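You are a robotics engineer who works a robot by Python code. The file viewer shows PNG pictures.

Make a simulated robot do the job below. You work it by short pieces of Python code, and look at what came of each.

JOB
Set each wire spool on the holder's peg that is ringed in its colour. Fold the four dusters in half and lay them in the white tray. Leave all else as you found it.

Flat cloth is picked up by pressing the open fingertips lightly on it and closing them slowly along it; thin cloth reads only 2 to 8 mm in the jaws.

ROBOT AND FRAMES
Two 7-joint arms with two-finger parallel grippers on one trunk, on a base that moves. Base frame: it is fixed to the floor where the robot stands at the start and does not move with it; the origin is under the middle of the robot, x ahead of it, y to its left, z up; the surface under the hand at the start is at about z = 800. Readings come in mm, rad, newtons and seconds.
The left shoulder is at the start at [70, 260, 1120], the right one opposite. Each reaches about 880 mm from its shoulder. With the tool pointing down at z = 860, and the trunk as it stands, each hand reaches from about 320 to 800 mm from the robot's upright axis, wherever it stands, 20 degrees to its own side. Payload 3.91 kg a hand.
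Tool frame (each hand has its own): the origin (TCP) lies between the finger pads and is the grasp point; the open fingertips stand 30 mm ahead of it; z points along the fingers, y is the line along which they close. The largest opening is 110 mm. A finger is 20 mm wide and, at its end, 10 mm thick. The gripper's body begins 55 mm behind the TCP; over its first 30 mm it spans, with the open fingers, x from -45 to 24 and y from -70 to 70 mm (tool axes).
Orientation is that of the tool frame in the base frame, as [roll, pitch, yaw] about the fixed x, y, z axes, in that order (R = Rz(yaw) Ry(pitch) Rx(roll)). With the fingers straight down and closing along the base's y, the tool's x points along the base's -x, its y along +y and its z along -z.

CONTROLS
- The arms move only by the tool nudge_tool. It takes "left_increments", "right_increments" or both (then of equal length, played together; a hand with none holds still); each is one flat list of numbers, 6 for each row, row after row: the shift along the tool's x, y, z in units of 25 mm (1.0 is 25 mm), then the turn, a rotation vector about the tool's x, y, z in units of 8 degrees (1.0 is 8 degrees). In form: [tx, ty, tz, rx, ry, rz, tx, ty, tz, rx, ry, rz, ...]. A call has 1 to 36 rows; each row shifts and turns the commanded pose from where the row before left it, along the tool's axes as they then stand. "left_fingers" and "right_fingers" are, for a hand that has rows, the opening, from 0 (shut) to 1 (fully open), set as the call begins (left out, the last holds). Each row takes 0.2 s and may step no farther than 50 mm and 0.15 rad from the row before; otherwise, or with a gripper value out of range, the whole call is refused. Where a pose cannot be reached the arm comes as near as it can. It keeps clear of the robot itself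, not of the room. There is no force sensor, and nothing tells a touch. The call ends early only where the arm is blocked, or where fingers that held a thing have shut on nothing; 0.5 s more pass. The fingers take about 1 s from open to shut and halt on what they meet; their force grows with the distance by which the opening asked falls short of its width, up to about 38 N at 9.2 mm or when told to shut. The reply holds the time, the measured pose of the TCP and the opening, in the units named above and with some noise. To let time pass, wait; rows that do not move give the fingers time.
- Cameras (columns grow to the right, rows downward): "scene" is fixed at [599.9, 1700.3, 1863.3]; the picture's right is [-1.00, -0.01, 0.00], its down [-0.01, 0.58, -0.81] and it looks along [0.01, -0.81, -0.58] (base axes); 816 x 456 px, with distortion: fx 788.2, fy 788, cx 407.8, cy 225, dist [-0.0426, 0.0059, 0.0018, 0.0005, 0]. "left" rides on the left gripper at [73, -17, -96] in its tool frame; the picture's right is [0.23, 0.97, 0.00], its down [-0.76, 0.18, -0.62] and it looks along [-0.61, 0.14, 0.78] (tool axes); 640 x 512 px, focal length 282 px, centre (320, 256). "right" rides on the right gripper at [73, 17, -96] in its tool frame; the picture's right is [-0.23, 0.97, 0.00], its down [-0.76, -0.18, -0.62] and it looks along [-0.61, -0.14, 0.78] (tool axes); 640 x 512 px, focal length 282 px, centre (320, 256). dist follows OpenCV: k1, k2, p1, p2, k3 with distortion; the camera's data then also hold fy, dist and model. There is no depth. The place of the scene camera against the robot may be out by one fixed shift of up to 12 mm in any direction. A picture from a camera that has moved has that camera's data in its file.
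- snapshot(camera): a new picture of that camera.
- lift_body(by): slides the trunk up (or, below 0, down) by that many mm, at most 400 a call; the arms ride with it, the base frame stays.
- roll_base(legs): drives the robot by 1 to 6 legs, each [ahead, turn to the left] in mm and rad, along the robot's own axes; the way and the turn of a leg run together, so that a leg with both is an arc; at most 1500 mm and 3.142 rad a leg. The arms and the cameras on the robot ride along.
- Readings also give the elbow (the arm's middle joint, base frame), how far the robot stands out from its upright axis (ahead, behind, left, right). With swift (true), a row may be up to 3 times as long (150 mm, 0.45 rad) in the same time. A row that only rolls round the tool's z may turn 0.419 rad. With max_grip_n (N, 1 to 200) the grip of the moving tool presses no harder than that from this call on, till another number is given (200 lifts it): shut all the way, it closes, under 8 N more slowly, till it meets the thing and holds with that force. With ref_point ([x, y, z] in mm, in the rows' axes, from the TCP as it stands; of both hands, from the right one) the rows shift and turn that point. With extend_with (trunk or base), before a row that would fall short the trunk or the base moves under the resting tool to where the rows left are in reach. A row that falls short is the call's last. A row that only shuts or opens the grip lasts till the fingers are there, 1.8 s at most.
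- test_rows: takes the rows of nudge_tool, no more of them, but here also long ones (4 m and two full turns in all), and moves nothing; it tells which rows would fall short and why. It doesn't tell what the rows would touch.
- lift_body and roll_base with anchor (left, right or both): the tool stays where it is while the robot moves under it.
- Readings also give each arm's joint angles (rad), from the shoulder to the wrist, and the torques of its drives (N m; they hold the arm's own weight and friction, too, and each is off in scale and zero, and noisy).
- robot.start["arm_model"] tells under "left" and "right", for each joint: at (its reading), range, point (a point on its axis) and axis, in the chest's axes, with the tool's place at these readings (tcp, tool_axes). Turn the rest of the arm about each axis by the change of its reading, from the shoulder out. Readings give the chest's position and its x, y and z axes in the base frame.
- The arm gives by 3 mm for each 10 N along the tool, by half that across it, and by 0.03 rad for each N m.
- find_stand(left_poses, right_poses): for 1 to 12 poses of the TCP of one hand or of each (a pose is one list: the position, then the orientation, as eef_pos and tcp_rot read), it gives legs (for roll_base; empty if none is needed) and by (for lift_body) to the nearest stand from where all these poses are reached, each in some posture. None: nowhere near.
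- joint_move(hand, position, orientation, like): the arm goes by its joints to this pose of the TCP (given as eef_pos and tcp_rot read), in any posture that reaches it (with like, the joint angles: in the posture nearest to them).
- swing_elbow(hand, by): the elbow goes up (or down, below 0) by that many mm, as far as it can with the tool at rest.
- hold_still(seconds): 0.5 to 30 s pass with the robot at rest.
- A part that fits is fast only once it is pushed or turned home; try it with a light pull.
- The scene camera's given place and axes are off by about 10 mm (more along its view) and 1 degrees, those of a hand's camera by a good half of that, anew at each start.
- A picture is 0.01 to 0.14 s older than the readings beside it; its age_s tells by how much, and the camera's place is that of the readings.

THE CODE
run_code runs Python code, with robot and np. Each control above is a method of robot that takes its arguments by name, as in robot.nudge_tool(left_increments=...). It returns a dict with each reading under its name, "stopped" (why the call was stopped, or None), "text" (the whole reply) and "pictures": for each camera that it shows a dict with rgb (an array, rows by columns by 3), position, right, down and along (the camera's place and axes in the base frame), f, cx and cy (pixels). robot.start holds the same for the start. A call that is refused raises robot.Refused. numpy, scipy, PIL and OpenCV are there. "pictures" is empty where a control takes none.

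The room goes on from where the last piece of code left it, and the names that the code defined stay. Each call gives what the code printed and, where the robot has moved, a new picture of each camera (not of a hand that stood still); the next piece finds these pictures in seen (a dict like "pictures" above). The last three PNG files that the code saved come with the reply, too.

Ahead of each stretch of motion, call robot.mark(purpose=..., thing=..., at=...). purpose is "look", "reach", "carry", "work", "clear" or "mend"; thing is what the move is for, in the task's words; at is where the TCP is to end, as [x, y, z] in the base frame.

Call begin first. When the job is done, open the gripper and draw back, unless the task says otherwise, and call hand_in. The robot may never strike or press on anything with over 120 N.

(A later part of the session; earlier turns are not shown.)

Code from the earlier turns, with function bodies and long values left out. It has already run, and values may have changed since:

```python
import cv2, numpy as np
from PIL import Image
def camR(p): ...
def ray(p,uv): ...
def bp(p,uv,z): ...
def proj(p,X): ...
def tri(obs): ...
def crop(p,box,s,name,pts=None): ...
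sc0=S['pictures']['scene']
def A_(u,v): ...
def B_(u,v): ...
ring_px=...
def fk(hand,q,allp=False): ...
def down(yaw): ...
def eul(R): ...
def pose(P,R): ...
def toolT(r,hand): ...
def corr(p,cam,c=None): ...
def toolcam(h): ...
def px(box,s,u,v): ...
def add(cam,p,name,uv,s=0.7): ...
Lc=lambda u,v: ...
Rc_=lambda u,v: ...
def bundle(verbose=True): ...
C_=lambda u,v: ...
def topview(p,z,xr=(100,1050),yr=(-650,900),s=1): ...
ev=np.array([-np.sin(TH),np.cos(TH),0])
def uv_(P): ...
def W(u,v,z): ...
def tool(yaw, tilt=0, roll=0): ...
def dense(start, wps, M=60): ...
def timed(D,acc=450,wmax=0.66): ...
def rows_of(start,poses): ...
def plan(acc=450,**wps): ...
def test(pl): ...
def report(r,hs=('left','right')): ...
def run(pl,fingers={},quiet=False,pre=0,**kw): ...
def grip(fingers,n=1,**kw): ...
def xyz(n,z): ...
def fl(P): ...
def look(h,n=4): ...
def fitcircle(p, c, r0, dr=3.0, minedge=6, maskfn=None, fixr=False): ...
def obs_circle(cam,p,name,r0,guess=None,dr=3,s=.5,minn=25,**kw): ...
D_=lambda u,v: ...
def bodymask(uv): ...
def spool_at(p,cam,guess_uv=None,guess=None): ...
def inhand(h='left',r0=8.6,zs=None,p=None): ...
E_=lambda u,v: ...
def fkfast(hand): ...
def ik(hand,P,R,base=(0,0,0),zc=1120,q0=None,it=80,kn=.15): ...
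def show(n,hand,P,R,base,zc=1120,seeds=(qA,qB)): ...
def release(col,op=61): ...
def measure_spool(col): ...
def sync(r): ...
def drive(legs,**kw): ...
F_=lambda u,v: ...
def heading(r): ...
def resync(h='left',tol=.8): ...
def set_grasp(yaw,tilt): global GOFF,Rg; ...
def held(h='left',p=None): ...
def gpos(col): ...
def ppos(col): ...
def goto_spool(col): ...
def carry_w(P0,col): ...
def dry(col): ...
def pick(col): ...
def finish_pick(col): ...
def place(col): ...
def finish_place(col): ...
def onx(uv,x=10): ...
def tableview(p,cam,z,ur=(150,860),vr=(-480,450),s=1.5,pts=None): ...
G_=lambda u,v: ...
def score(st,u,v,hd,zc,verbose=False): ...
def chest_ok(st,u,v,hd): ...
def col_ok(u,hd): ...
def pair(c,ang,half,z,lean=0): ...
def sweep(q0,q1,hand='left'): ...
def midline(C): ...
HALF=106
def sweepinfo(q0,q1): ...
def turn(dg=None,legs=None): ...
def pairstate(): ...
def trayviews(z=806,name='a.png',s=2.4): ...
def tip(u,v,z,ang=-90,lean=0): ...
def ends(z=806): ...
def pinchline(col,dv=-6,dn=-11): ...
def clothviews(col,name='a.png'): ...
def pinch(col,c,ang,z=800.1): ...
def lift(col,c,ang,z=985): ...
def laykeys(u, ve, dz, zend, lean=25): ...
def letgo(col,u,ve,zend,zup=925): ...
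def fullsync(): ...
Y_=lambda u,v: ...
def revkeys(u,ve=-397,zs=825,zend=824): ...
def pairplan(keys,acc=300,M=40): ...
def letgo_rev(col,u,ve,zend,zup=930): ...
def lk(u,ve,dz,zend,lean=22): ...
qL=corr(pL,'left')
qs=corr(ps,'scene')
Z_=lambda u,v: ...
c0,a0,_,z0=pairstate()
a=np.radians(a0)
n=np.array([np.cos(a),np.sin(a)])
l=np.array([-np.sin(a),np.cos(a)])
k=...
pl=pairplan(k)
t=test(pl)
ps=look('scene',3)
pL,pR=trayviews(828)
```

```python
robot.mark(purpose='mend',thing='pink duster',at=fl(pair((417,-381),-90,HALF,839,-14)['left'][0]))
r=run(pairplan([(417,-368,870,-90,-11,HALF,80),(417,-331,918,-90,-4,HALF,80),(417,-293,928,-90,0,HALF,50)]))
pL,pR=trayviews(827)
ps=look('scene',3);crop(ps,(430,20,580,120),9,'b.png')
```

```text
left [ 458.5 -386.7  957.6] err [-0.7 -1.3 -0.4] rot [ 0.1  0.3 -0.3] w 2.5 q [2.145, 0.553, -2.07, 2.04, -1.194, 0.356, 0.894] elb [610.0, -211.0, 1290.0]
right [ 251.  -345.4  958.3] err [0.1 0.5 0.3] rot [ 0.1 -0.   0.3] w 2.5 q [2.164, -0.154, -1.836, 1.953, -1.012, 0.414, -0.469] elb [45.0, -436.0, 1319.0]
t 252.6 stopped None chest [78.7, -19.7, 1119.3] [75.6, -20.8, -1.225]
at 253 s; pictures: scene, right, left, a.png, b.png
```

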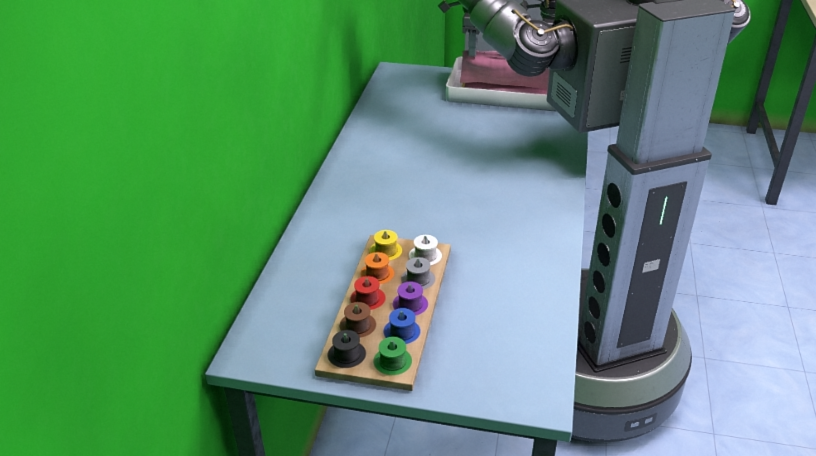

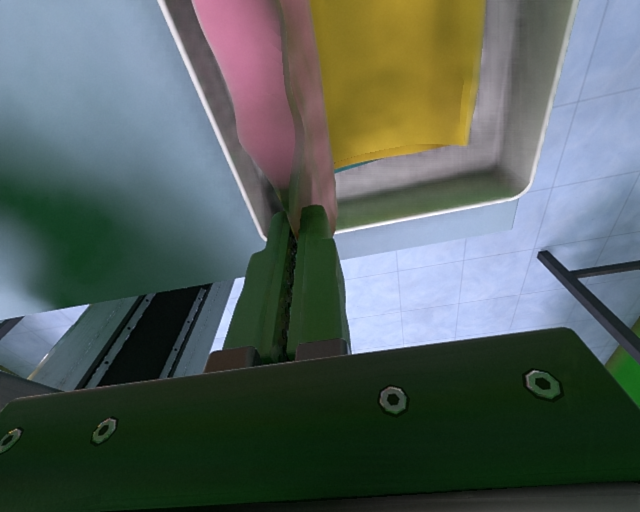

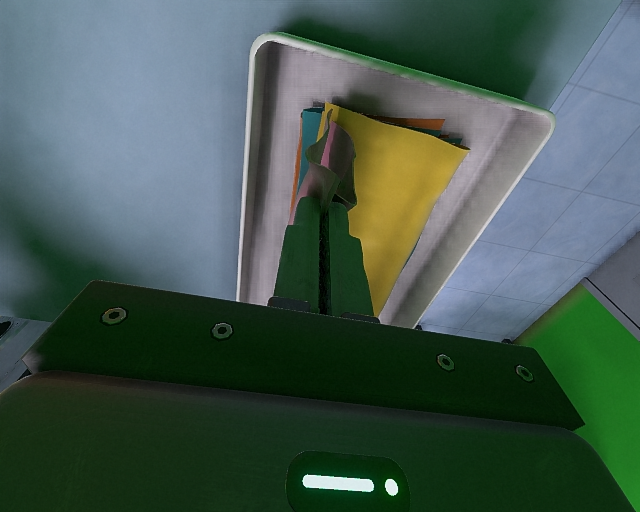

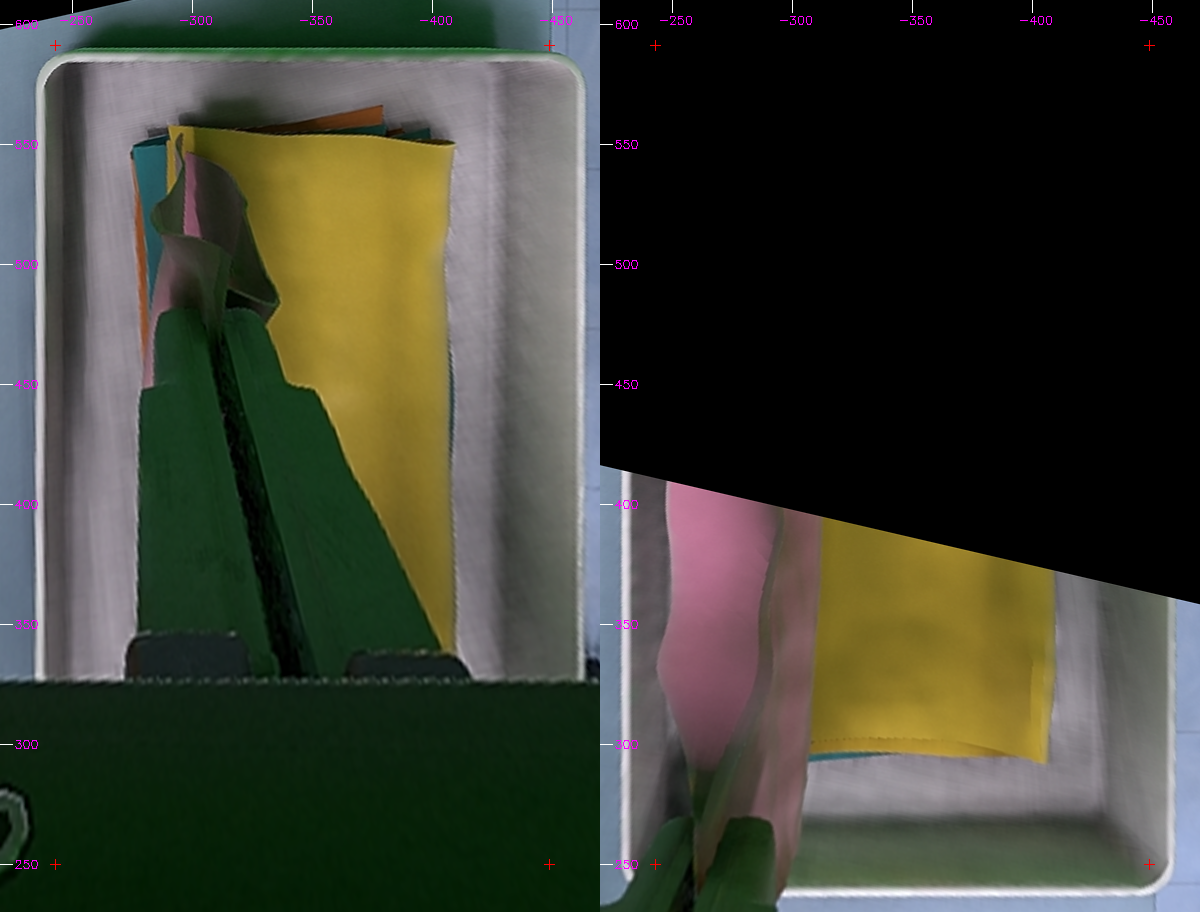

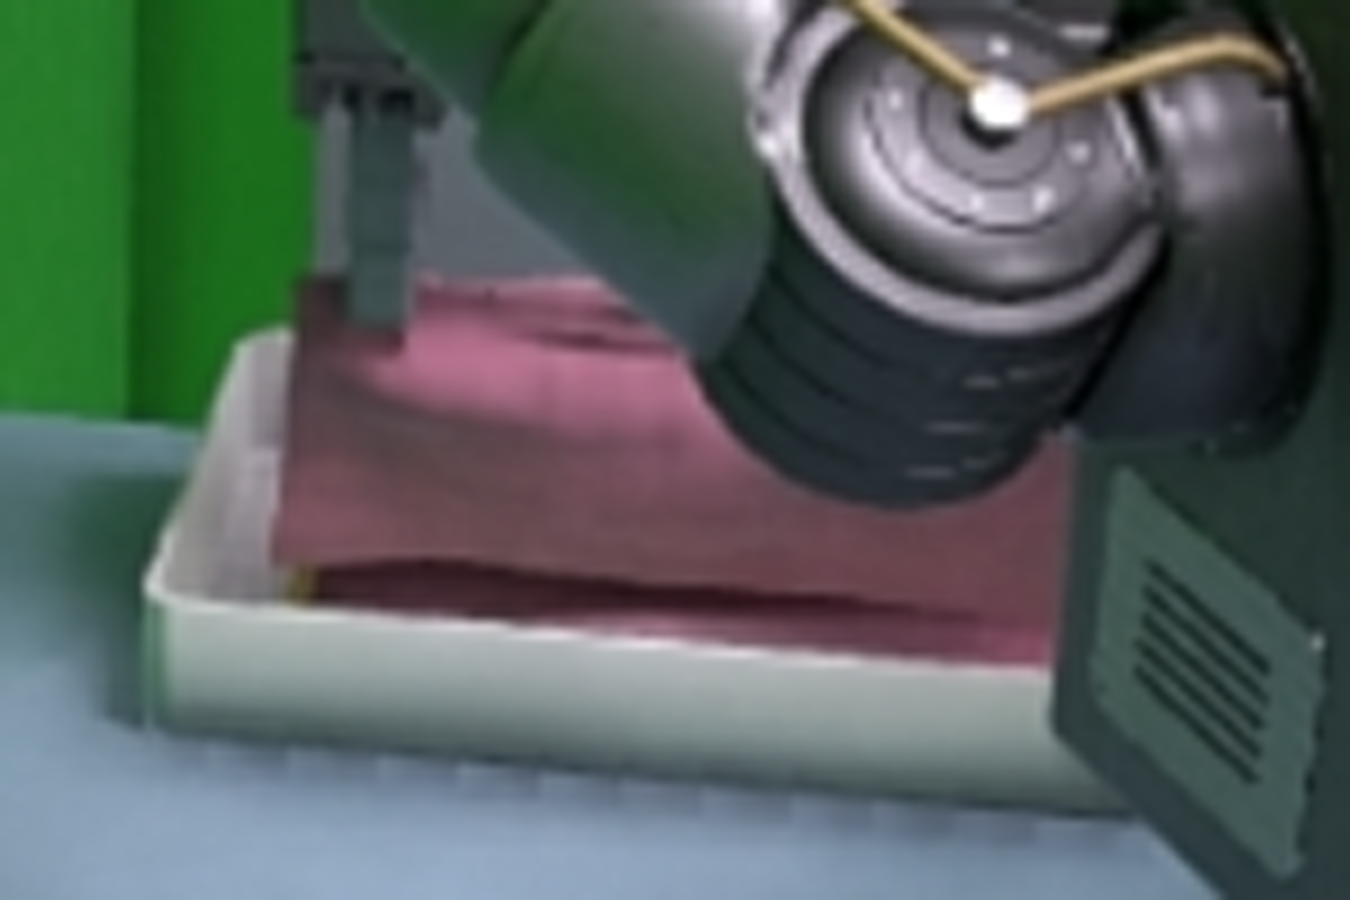

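```python
X,e=tri([(corr(pL,'left'),(331,110)),(corr(ps,'scene'),px((430,20),9,272,560))]);print(uv_(X),X[2],e)
zc=928-(X[2]-828); zc=float(np.clip(zc,910,922))-3;print(zc)
r=run(pairplan([(417,-289,zc,-90,0,HALF,40),(417,-299,zc-13,-90,-2,HALF,50),(417,-325,zc-35,-90,-6,HALF,60),(417,-353,zc-60,-90,-11,HALF,60),(417,-373,840,-90,-14,HALF,45)]))
pL,pR=trayviews(828)
```

```text
[ 556.  -294.7] 836.5131244646634 [array([ 0. , -1.2]), array([ 0.3, -0.1])]
916.4868755353366
left [ 440.9 -472.3  868.4] err [-2.  -1.2 -0.7] rot [ 0.1  0.2 -0.1] w 2.5 q [1.899, 0.182, -2.229, 1.433, -1.232, 0.555, 0.62] elb [511.0, -324.0, 1223.0]
right [ 234.4 -431.2  869.9] err [-0.2  0.4  0.8] rot [0.3 0.4 0.3] w 2.5 q [1.902, 0.017, -2.04, 1.735, -0.901, 0.45, -0.852] elb [-0.0, -508.0, 1229.0]
t 256.0 stopped None chest [78.5, -19.6, 1119.2] [75.6, -20.8, -1.225]
at 256 s; pictures: scene, right, left, a.png
```

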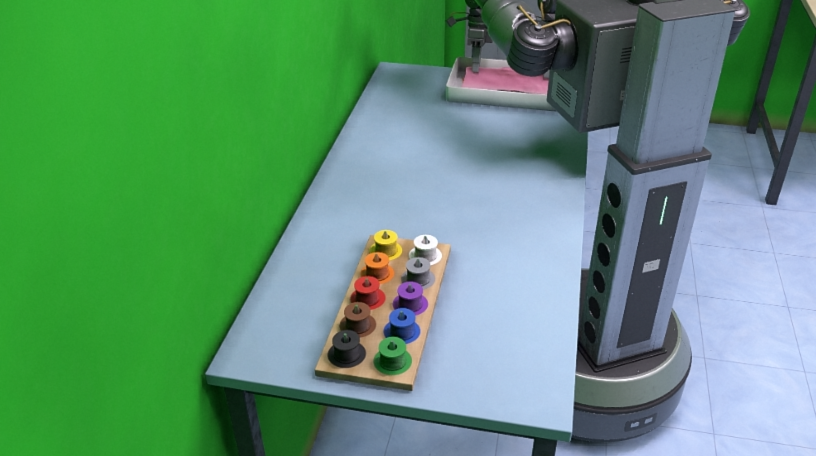

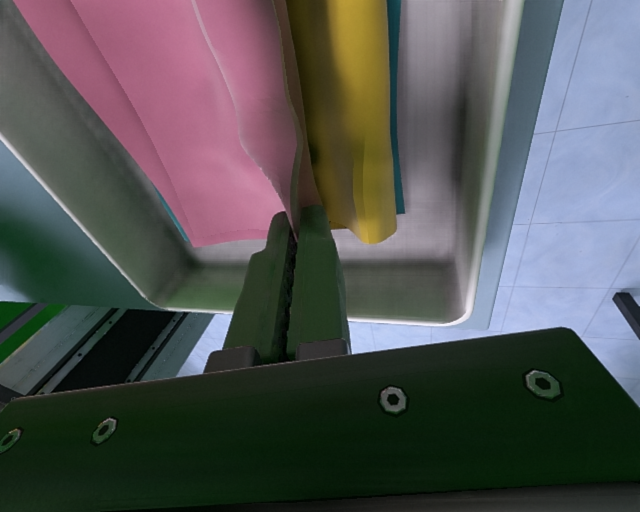

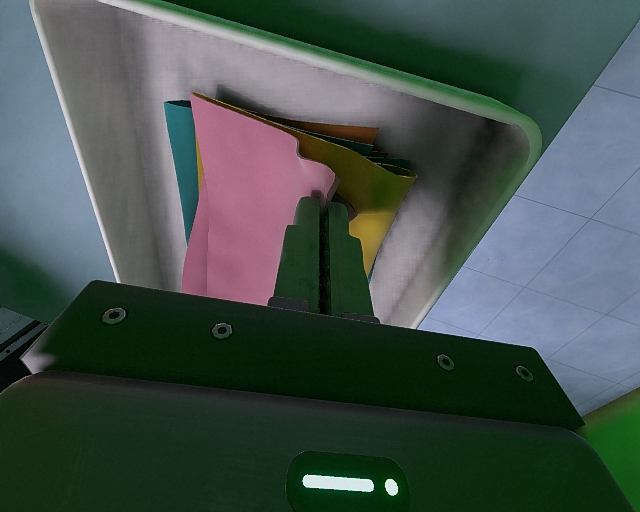

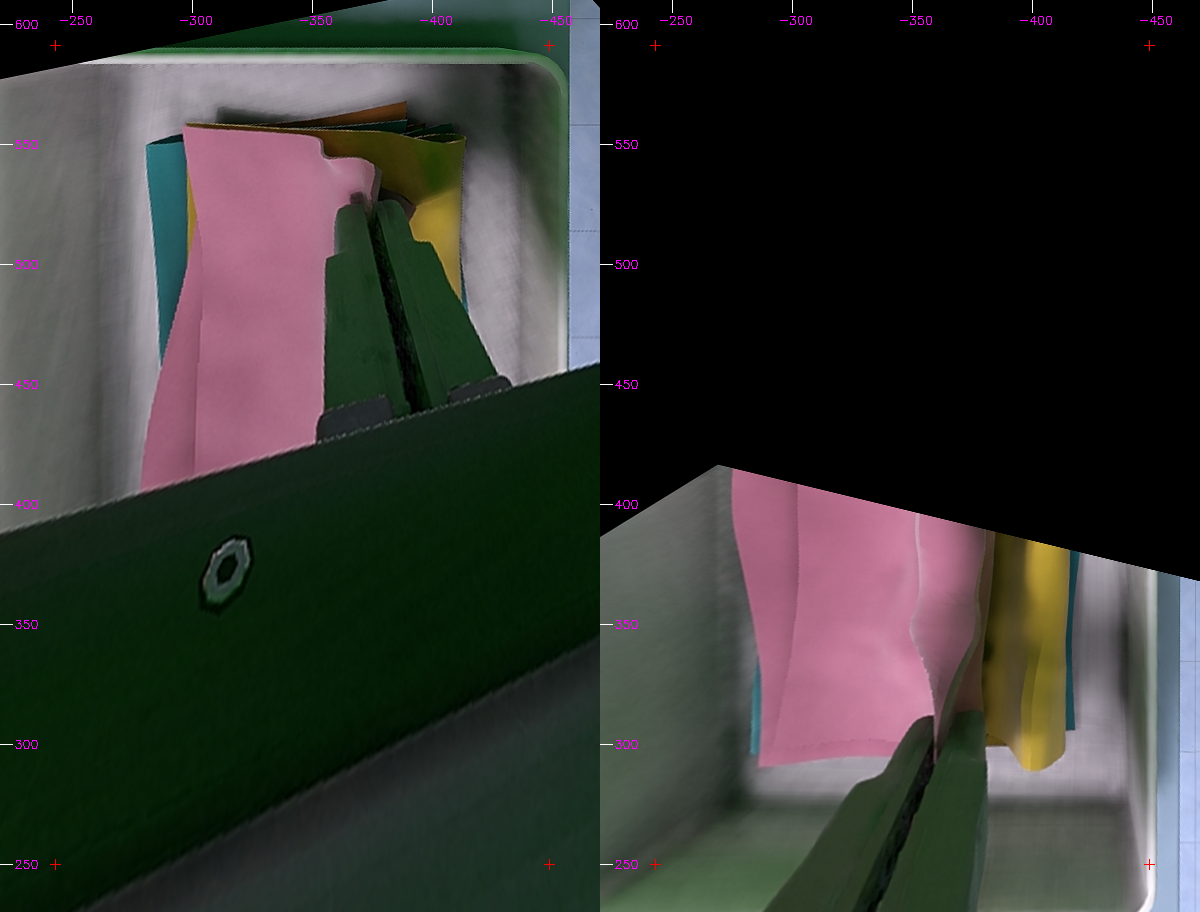

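```python
robot.mark(purpose='clear',thing='pink duster',at=fl(pair((417,-365),-90,HALF,960,0)['left'][0]))
grip({'left':22,'right':22},quiet=True)
r=run(pairplan([(417,-399,856,-90,-13,HALF,60),(417,-401,890,-90,-8,HALF,110),(417,-360,965,-90,0,HALF,150)]))
pL,pR=trayviews(828)
ps=look('scene',3);crop(ps,(430,30,580,130),9,'b.png')
```

```text
left [ 446.  -452.4  994.4] err [-0.7 -1.2 -0.6] rot [ 0.   0.2 -0.1] w 21.6 q [2.159, 0.405, -2.065, 1.751, -1.232, 0.485, 0.759] elb [567.0, -244.0, 1306.0]
right [ 237.7 -411.   995.4] err [-0.7  0.7  0.4] rot [0.1 0.2 0.2] w 21.6 q [2.218, -0.047, -1.901, 1.85, -1.04, 0.527, -0.681] elb [5.0, -446.0, 1339.0]
t 259.0 stopped None chest [78.5, -19.6, 1119.9] [75.6, -20.8, -1.225]
at 259 s; pictures: scene, right, left, a.png, b.png
```

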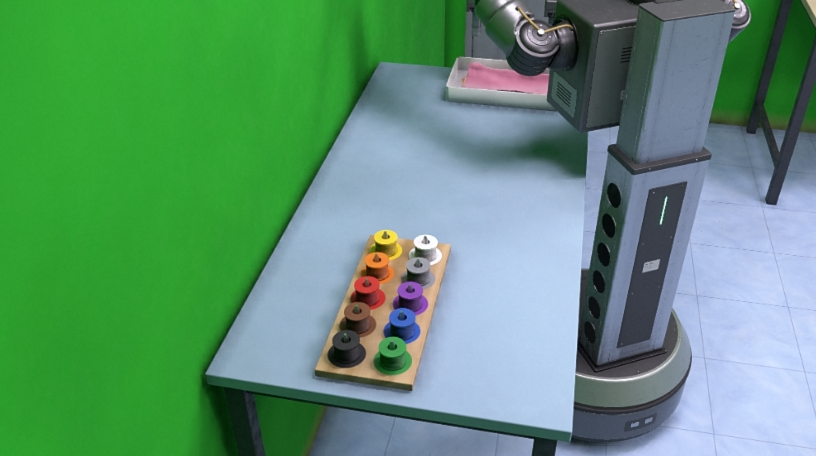

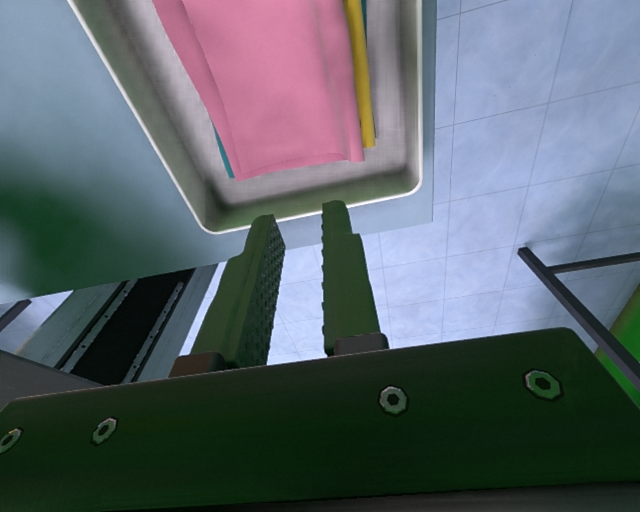

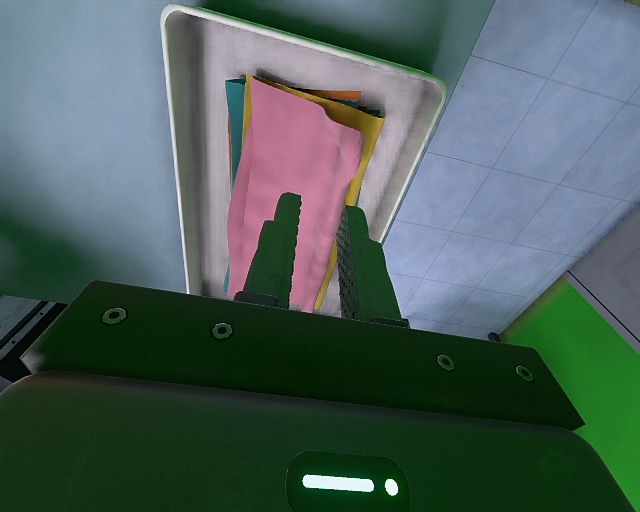

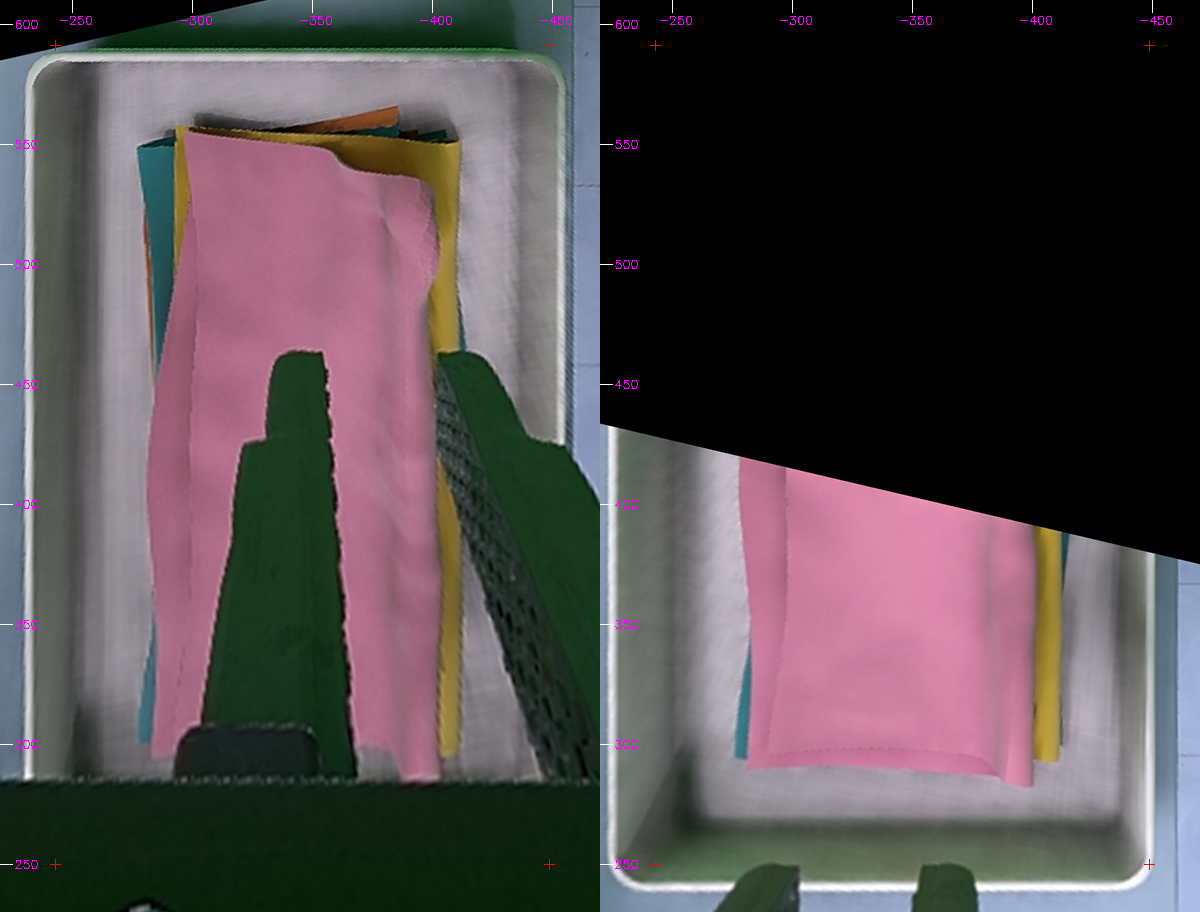

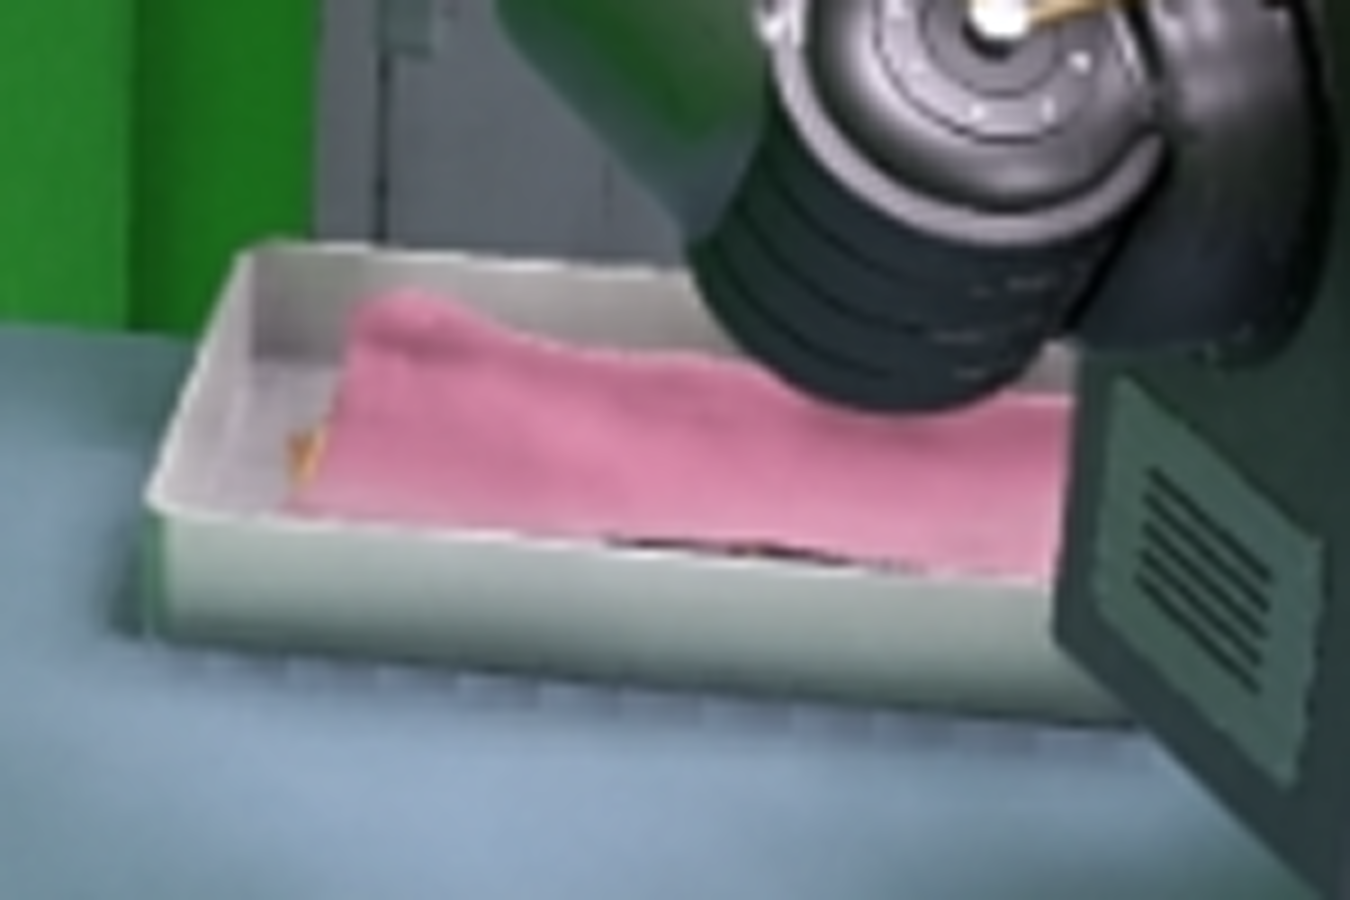

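```python
qs=corr(ps,'scene');qL=corr(pL,'left');qR=corr(pR,'right');Z_=lambda u,v:px((430,30),9,u,v)
def onv(q,uv,v):
    d=ray(q,uv);o=q['position'];X=o+d*(v-o@ev)/(d@ev);return np.r_[uv_(X),X[2]]
for x in[(352,310),(405,288),(480,315),(560,345),(700,352),(1040,398)]: print(x,onv(qs,Z_(*x),-393))
print(tri([(qL,(359,131)),(qs,Z_(352,312))]))
print('near end',tri([(qL,(313,311)),(qR,(363,150))]))
crop(pL,(220,60,420,230),6,'a.png');crop(pR,(200,60,400,200),6,'b.png')
```

```text
(352, 310) [ 545.6 -393.   848.6]
(405, 288) [ 528.2 -393.   858.1]
(480, 315) [ 502.8 -393.   850.6]
(560, 345) [ 475.7 -393.   842.3]
(700, 352) [ 429.3 -393.   844. ]
(1040, 398) [ 317.1 -393.   837.9]
(array([ 461.1, -483.4,  850.5]), [array([ 0.1, -2.6]), array([ 0.6, -0.2])])
near end (array([ 213. , -449.3,  831.8]), [array([-1.1, -0. ]), array([ 1.7, -0.7])])
at 259 s; pictures: a.png, b.png
```

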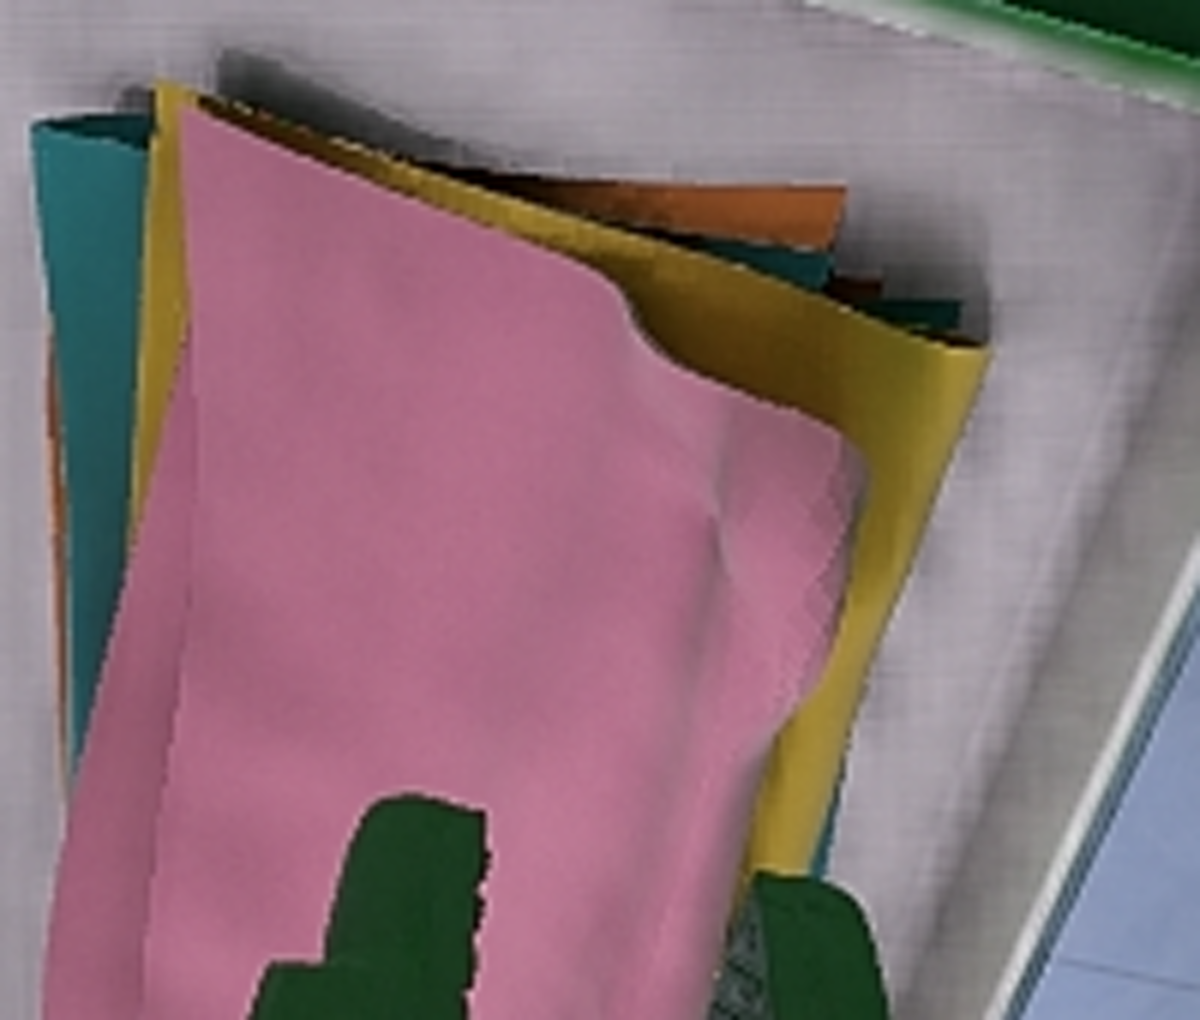

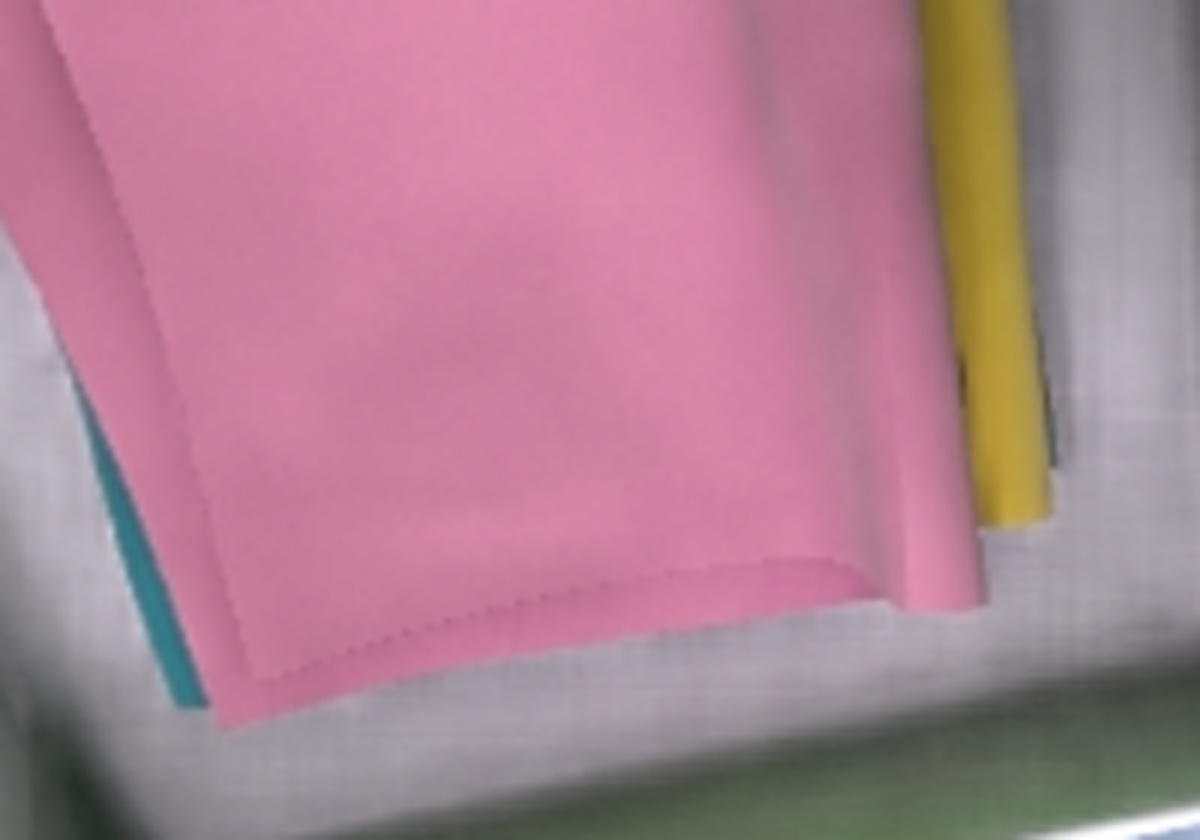

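```python
robot.mark(purpose='work',thing='pink duster',at=fl(tip(528,-410,834)[0]))
resync('left')
r=run(plan(left=[(*tip(528,-362,868),12,140),(*tip(528,-386,848),10,45),(*tip(528,-410,834),0,35)]),{'left':0})
pL,pR=trayviews(828)
ps=look('scene',3);crop(ps,(430,30,580,130),9,'b.png')
```

```text
left [ 441.2 -500.9  863.9] err [-1.1  0.4 -0.1] rot [ 0.3  0.2 -0.1] w 0.0 q [1.887, 0.295, -2.145, 1.539, -1.1, 0.323, 0.696] elb [547.0, -304.0, 1218.0]
t 262.1 stopped None chest [78.4, -19.7, 1119.5] [75.6, -20.8, -1.225]
at 262 s; pictures: scene, left, a.png, b.png
```

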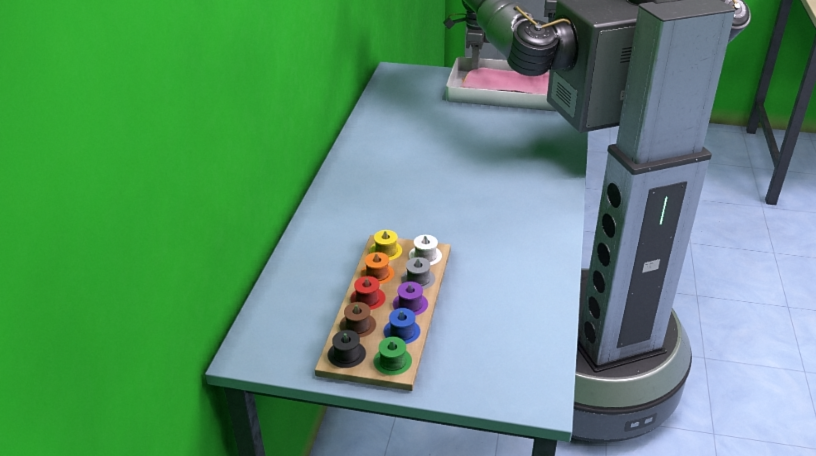

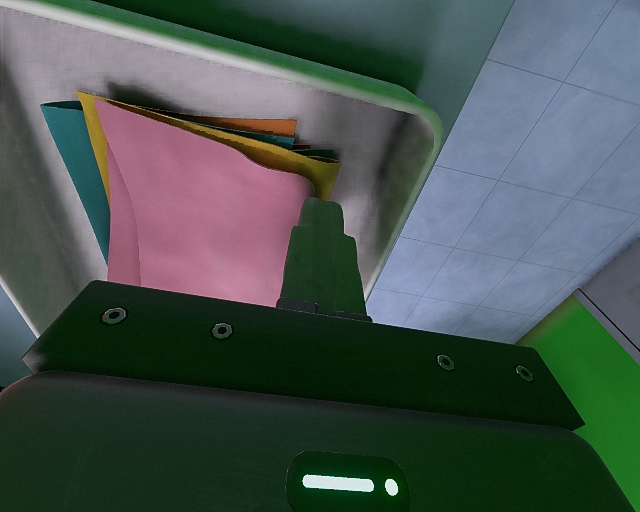

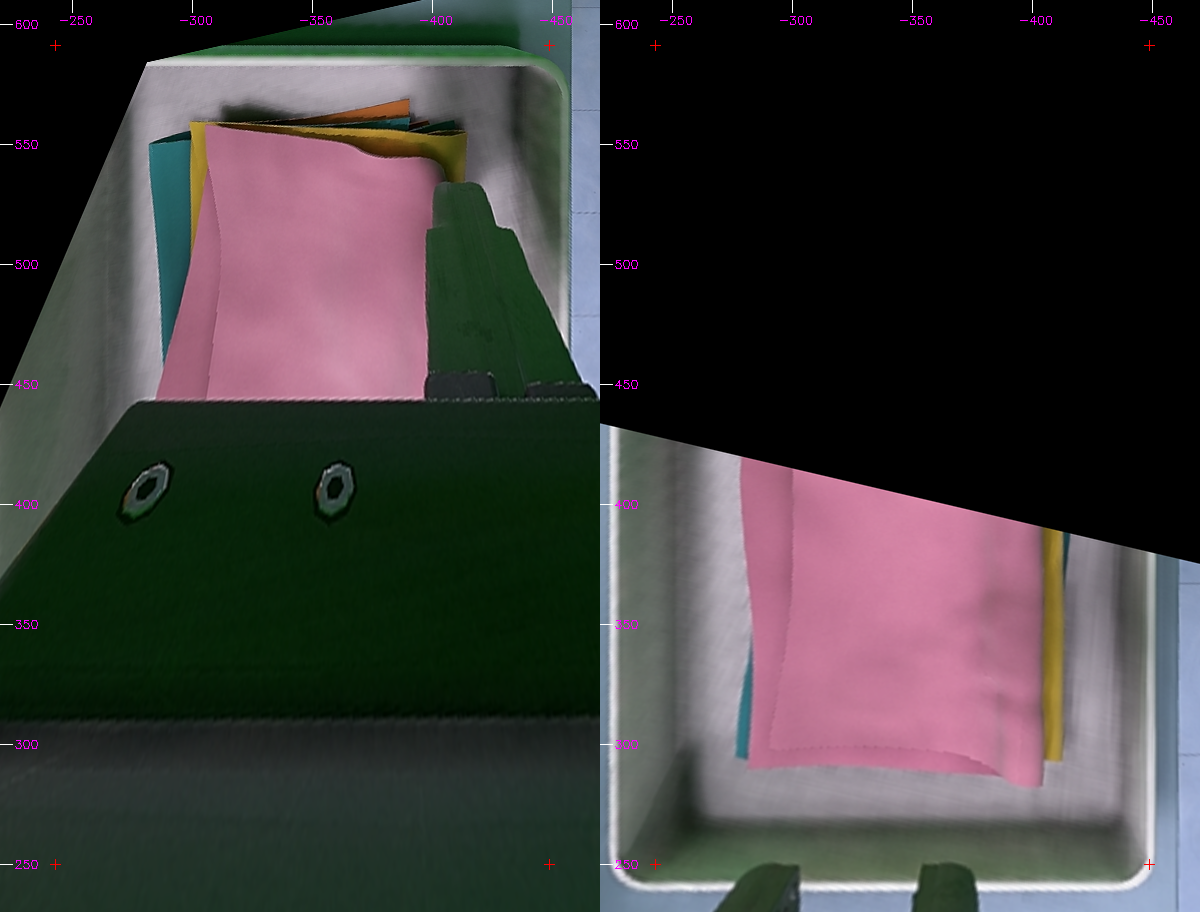

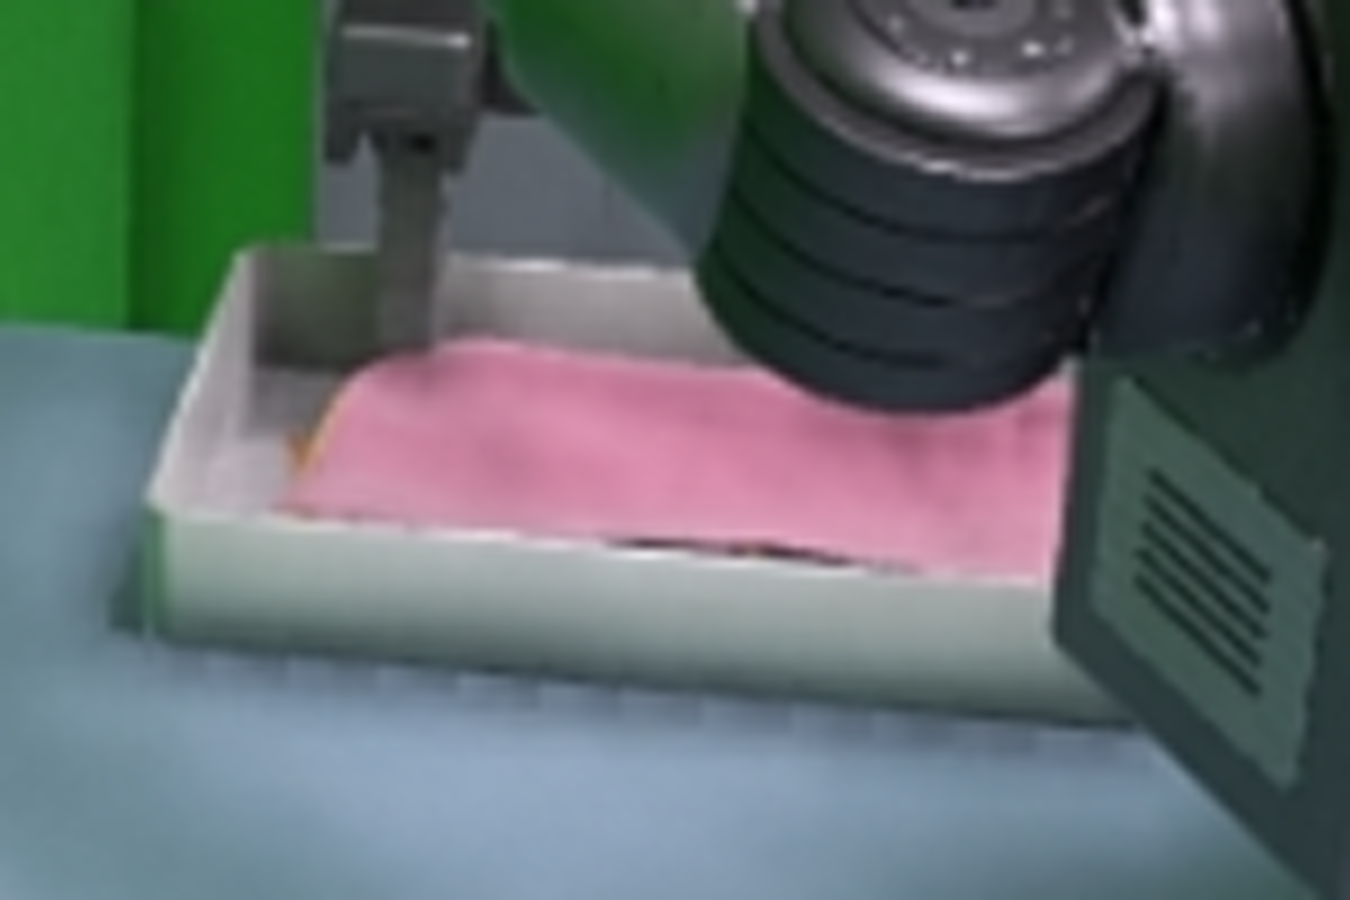

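```python
up=pair((417,-335),-90,HALF,990,0)
robot.mark(purpose='clear',thing='pink duster',at=fl(up['left'][0]))
run(plan(left=[(*tip(528,-414,875),0,100)]),quiet=True)
r=run(plan(left=[(*up['left'],0,160)],right=[(*up['right'],0,160)]),{'left':110,'right':110})
pL,pR=trayviews(828)
ps=look('scene',3);crop(ps,(430,30,580,130),9,'b.png');qs=corr(ps,'scene')
```

```text
left [ 450.8 -427.4 1020.3] err [-0.5 -0.7  0.3] rot [-0.1  0.1 -0.3] w 109.4 q [2.229, 0.457, -2.051, 1.838, -1.257, 0.52, 0.785] elb [578.0, -219.0, 1324.0]
right [ 242.2 -387.4 1020.1] err [-0.9 -0.3  0.1] rot [0.2 0.1 0.1] w 110.2 q [2.265, -0.061, -1.836, 1.864, -1.056, 0.578, -0.628] elb [6.0, -432.0, 1354.0]
t 265.3 stopped None chest [78.3, -19.9, 1120.0] [75.6, -20.8, -1.225]
at 265 s; pictures: scene, right, left, a.png, b.png
```

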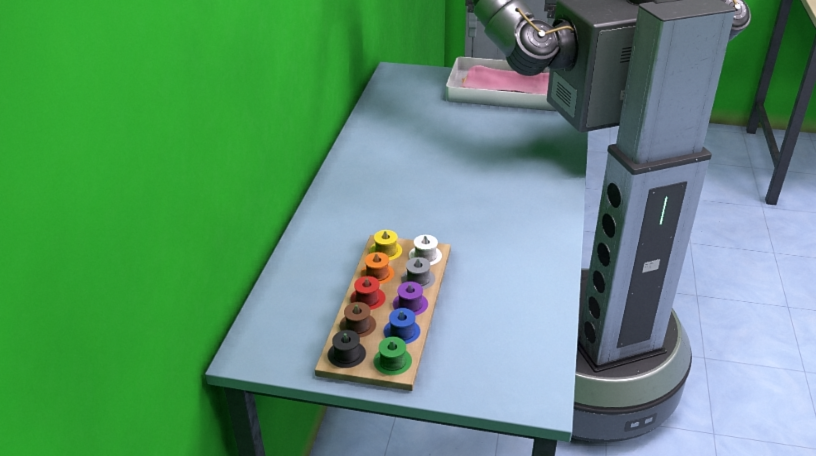

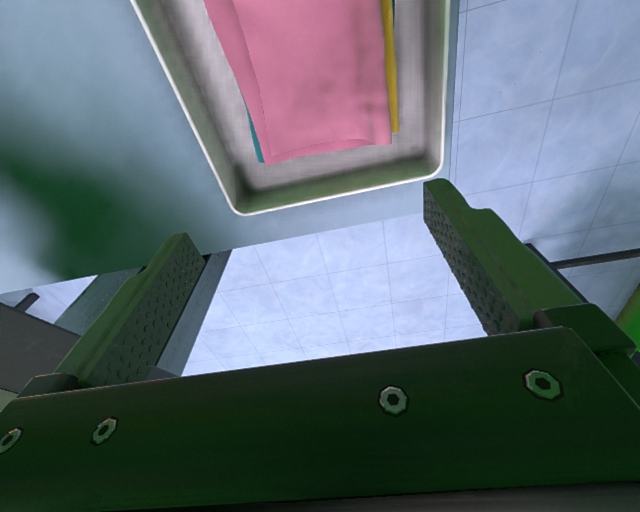

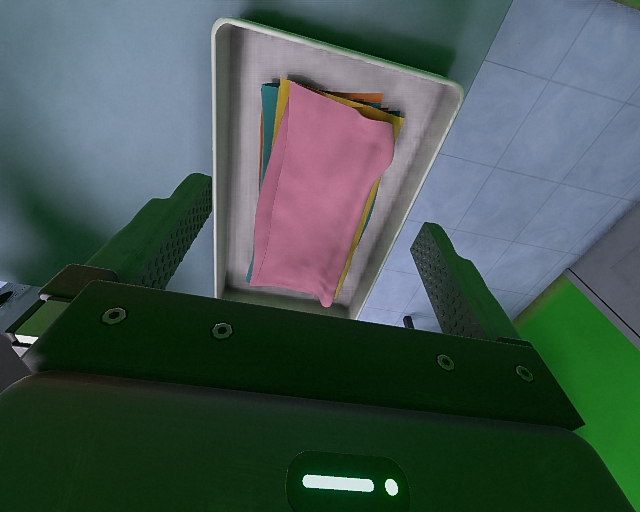

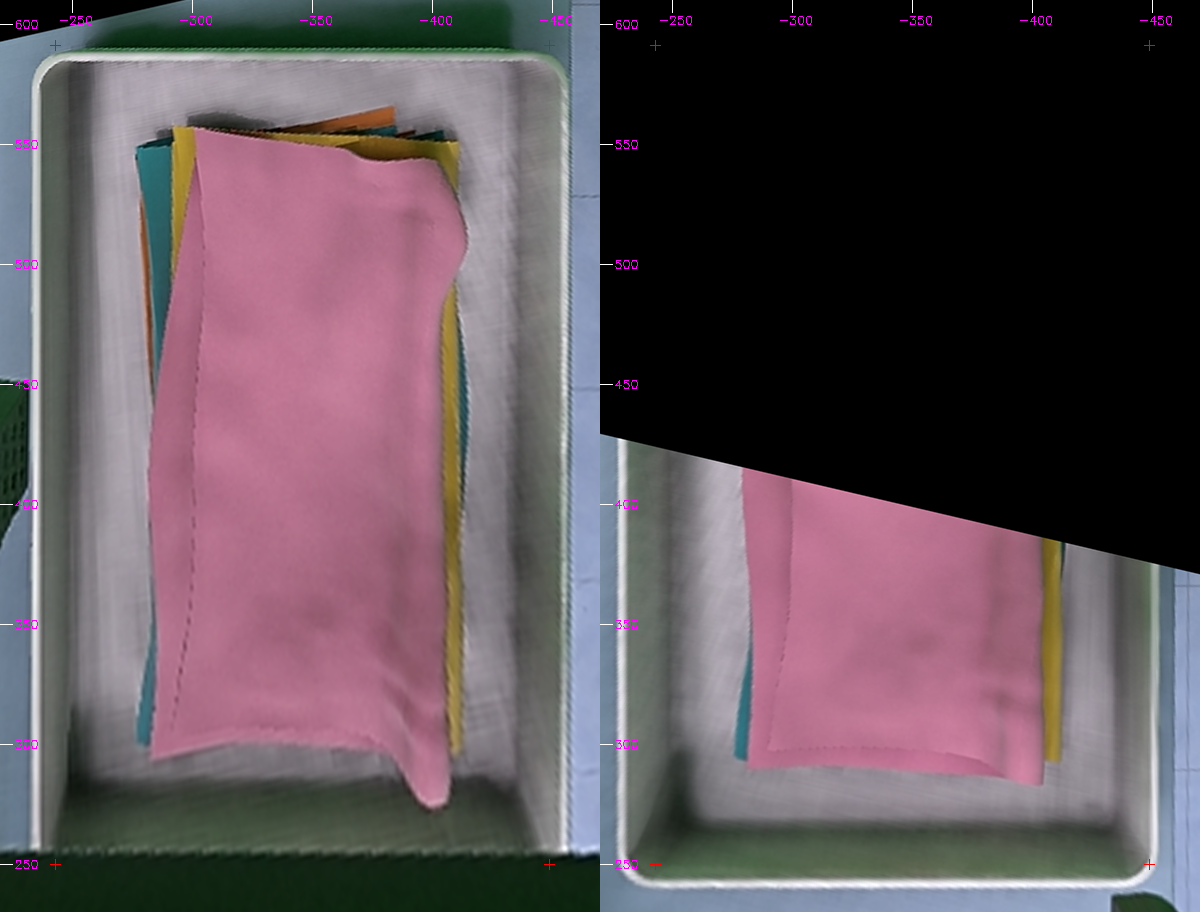

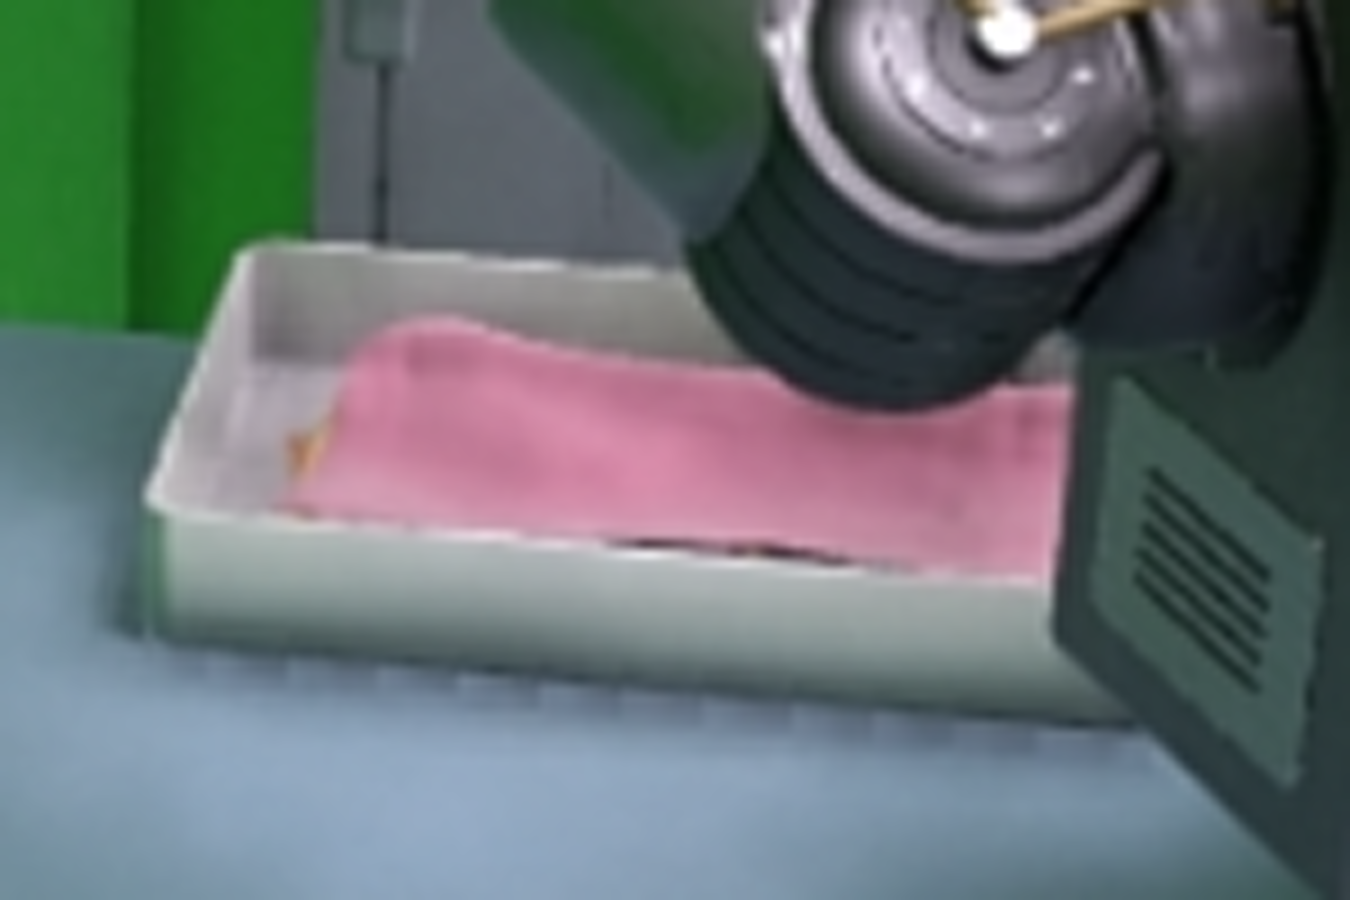

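```python
qL=corr(pL,'left');qR=corr(pR,'right')
print('far lump',onv(qs,Z_(440,318),-405),'mid',onv(qs,Z_(700,366),-398))
X,e=tri([(qL,(328,307)),(qR,(386,144))]);print('near fold end',uv_(X),X[2],e)
X,e=tri([(qL,(250,285)),(qR,(266,164))]);print('near free corner',uv_(X),X[2],e)
print('tray rim',[uv_(bp(qL,x,846)) for x in[(212,120),(340,52),(425,178)]])
for k in ring_px:
    f=fitcircle(qs,xyz('R:'+k,851),24.8,5); print(k,(f[0]-xyz('R:'+k,851))[:2],round(f[1],1),f[2])
Image.fromarray(np.hstack([sc0['rgb'][220:400,300:470],ps['rgb'][220:400,300:470]])).resize((1700,900),Image.BICUBIC).save('a.png')
```

```text
far lump [ 517.5 -405.   842.8] mid [ 429.4 -398.   836.6]
near fold end [ 288.3 -399.3] 840.9482951912271 [array([-1.2, -0.1]), array([ 1.9, -0.8])]
near free corner [ 290.1 -282.4] 824.2828230031045 [array([-0.8,  0.2]), array([ 1. , -0.6])]
tray rim [array([ 514.2, -238.8]), array([ 587.1, -337.3]), array([ 506.5, -448.2])]
yellow [-0.3 -0.8] 24.9 48
white [-0.5 -0.3] 25.3 42
orange [-0.5  0.1] 25.1 42
grey [ 0.  -0.3] 24.9 35
red [0.8 0.2] 25.2 41
purple [ 0.1 -0.2] 25.2 45
brown [-0.6  0. ] 25.3 44
blue [-1.2 -0.8] 24.9 44
black [-0.4 -0.7] 25.5 47
green [-0.1 -0.6] 25.0 49
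at 265 s; pictures: a.png
```

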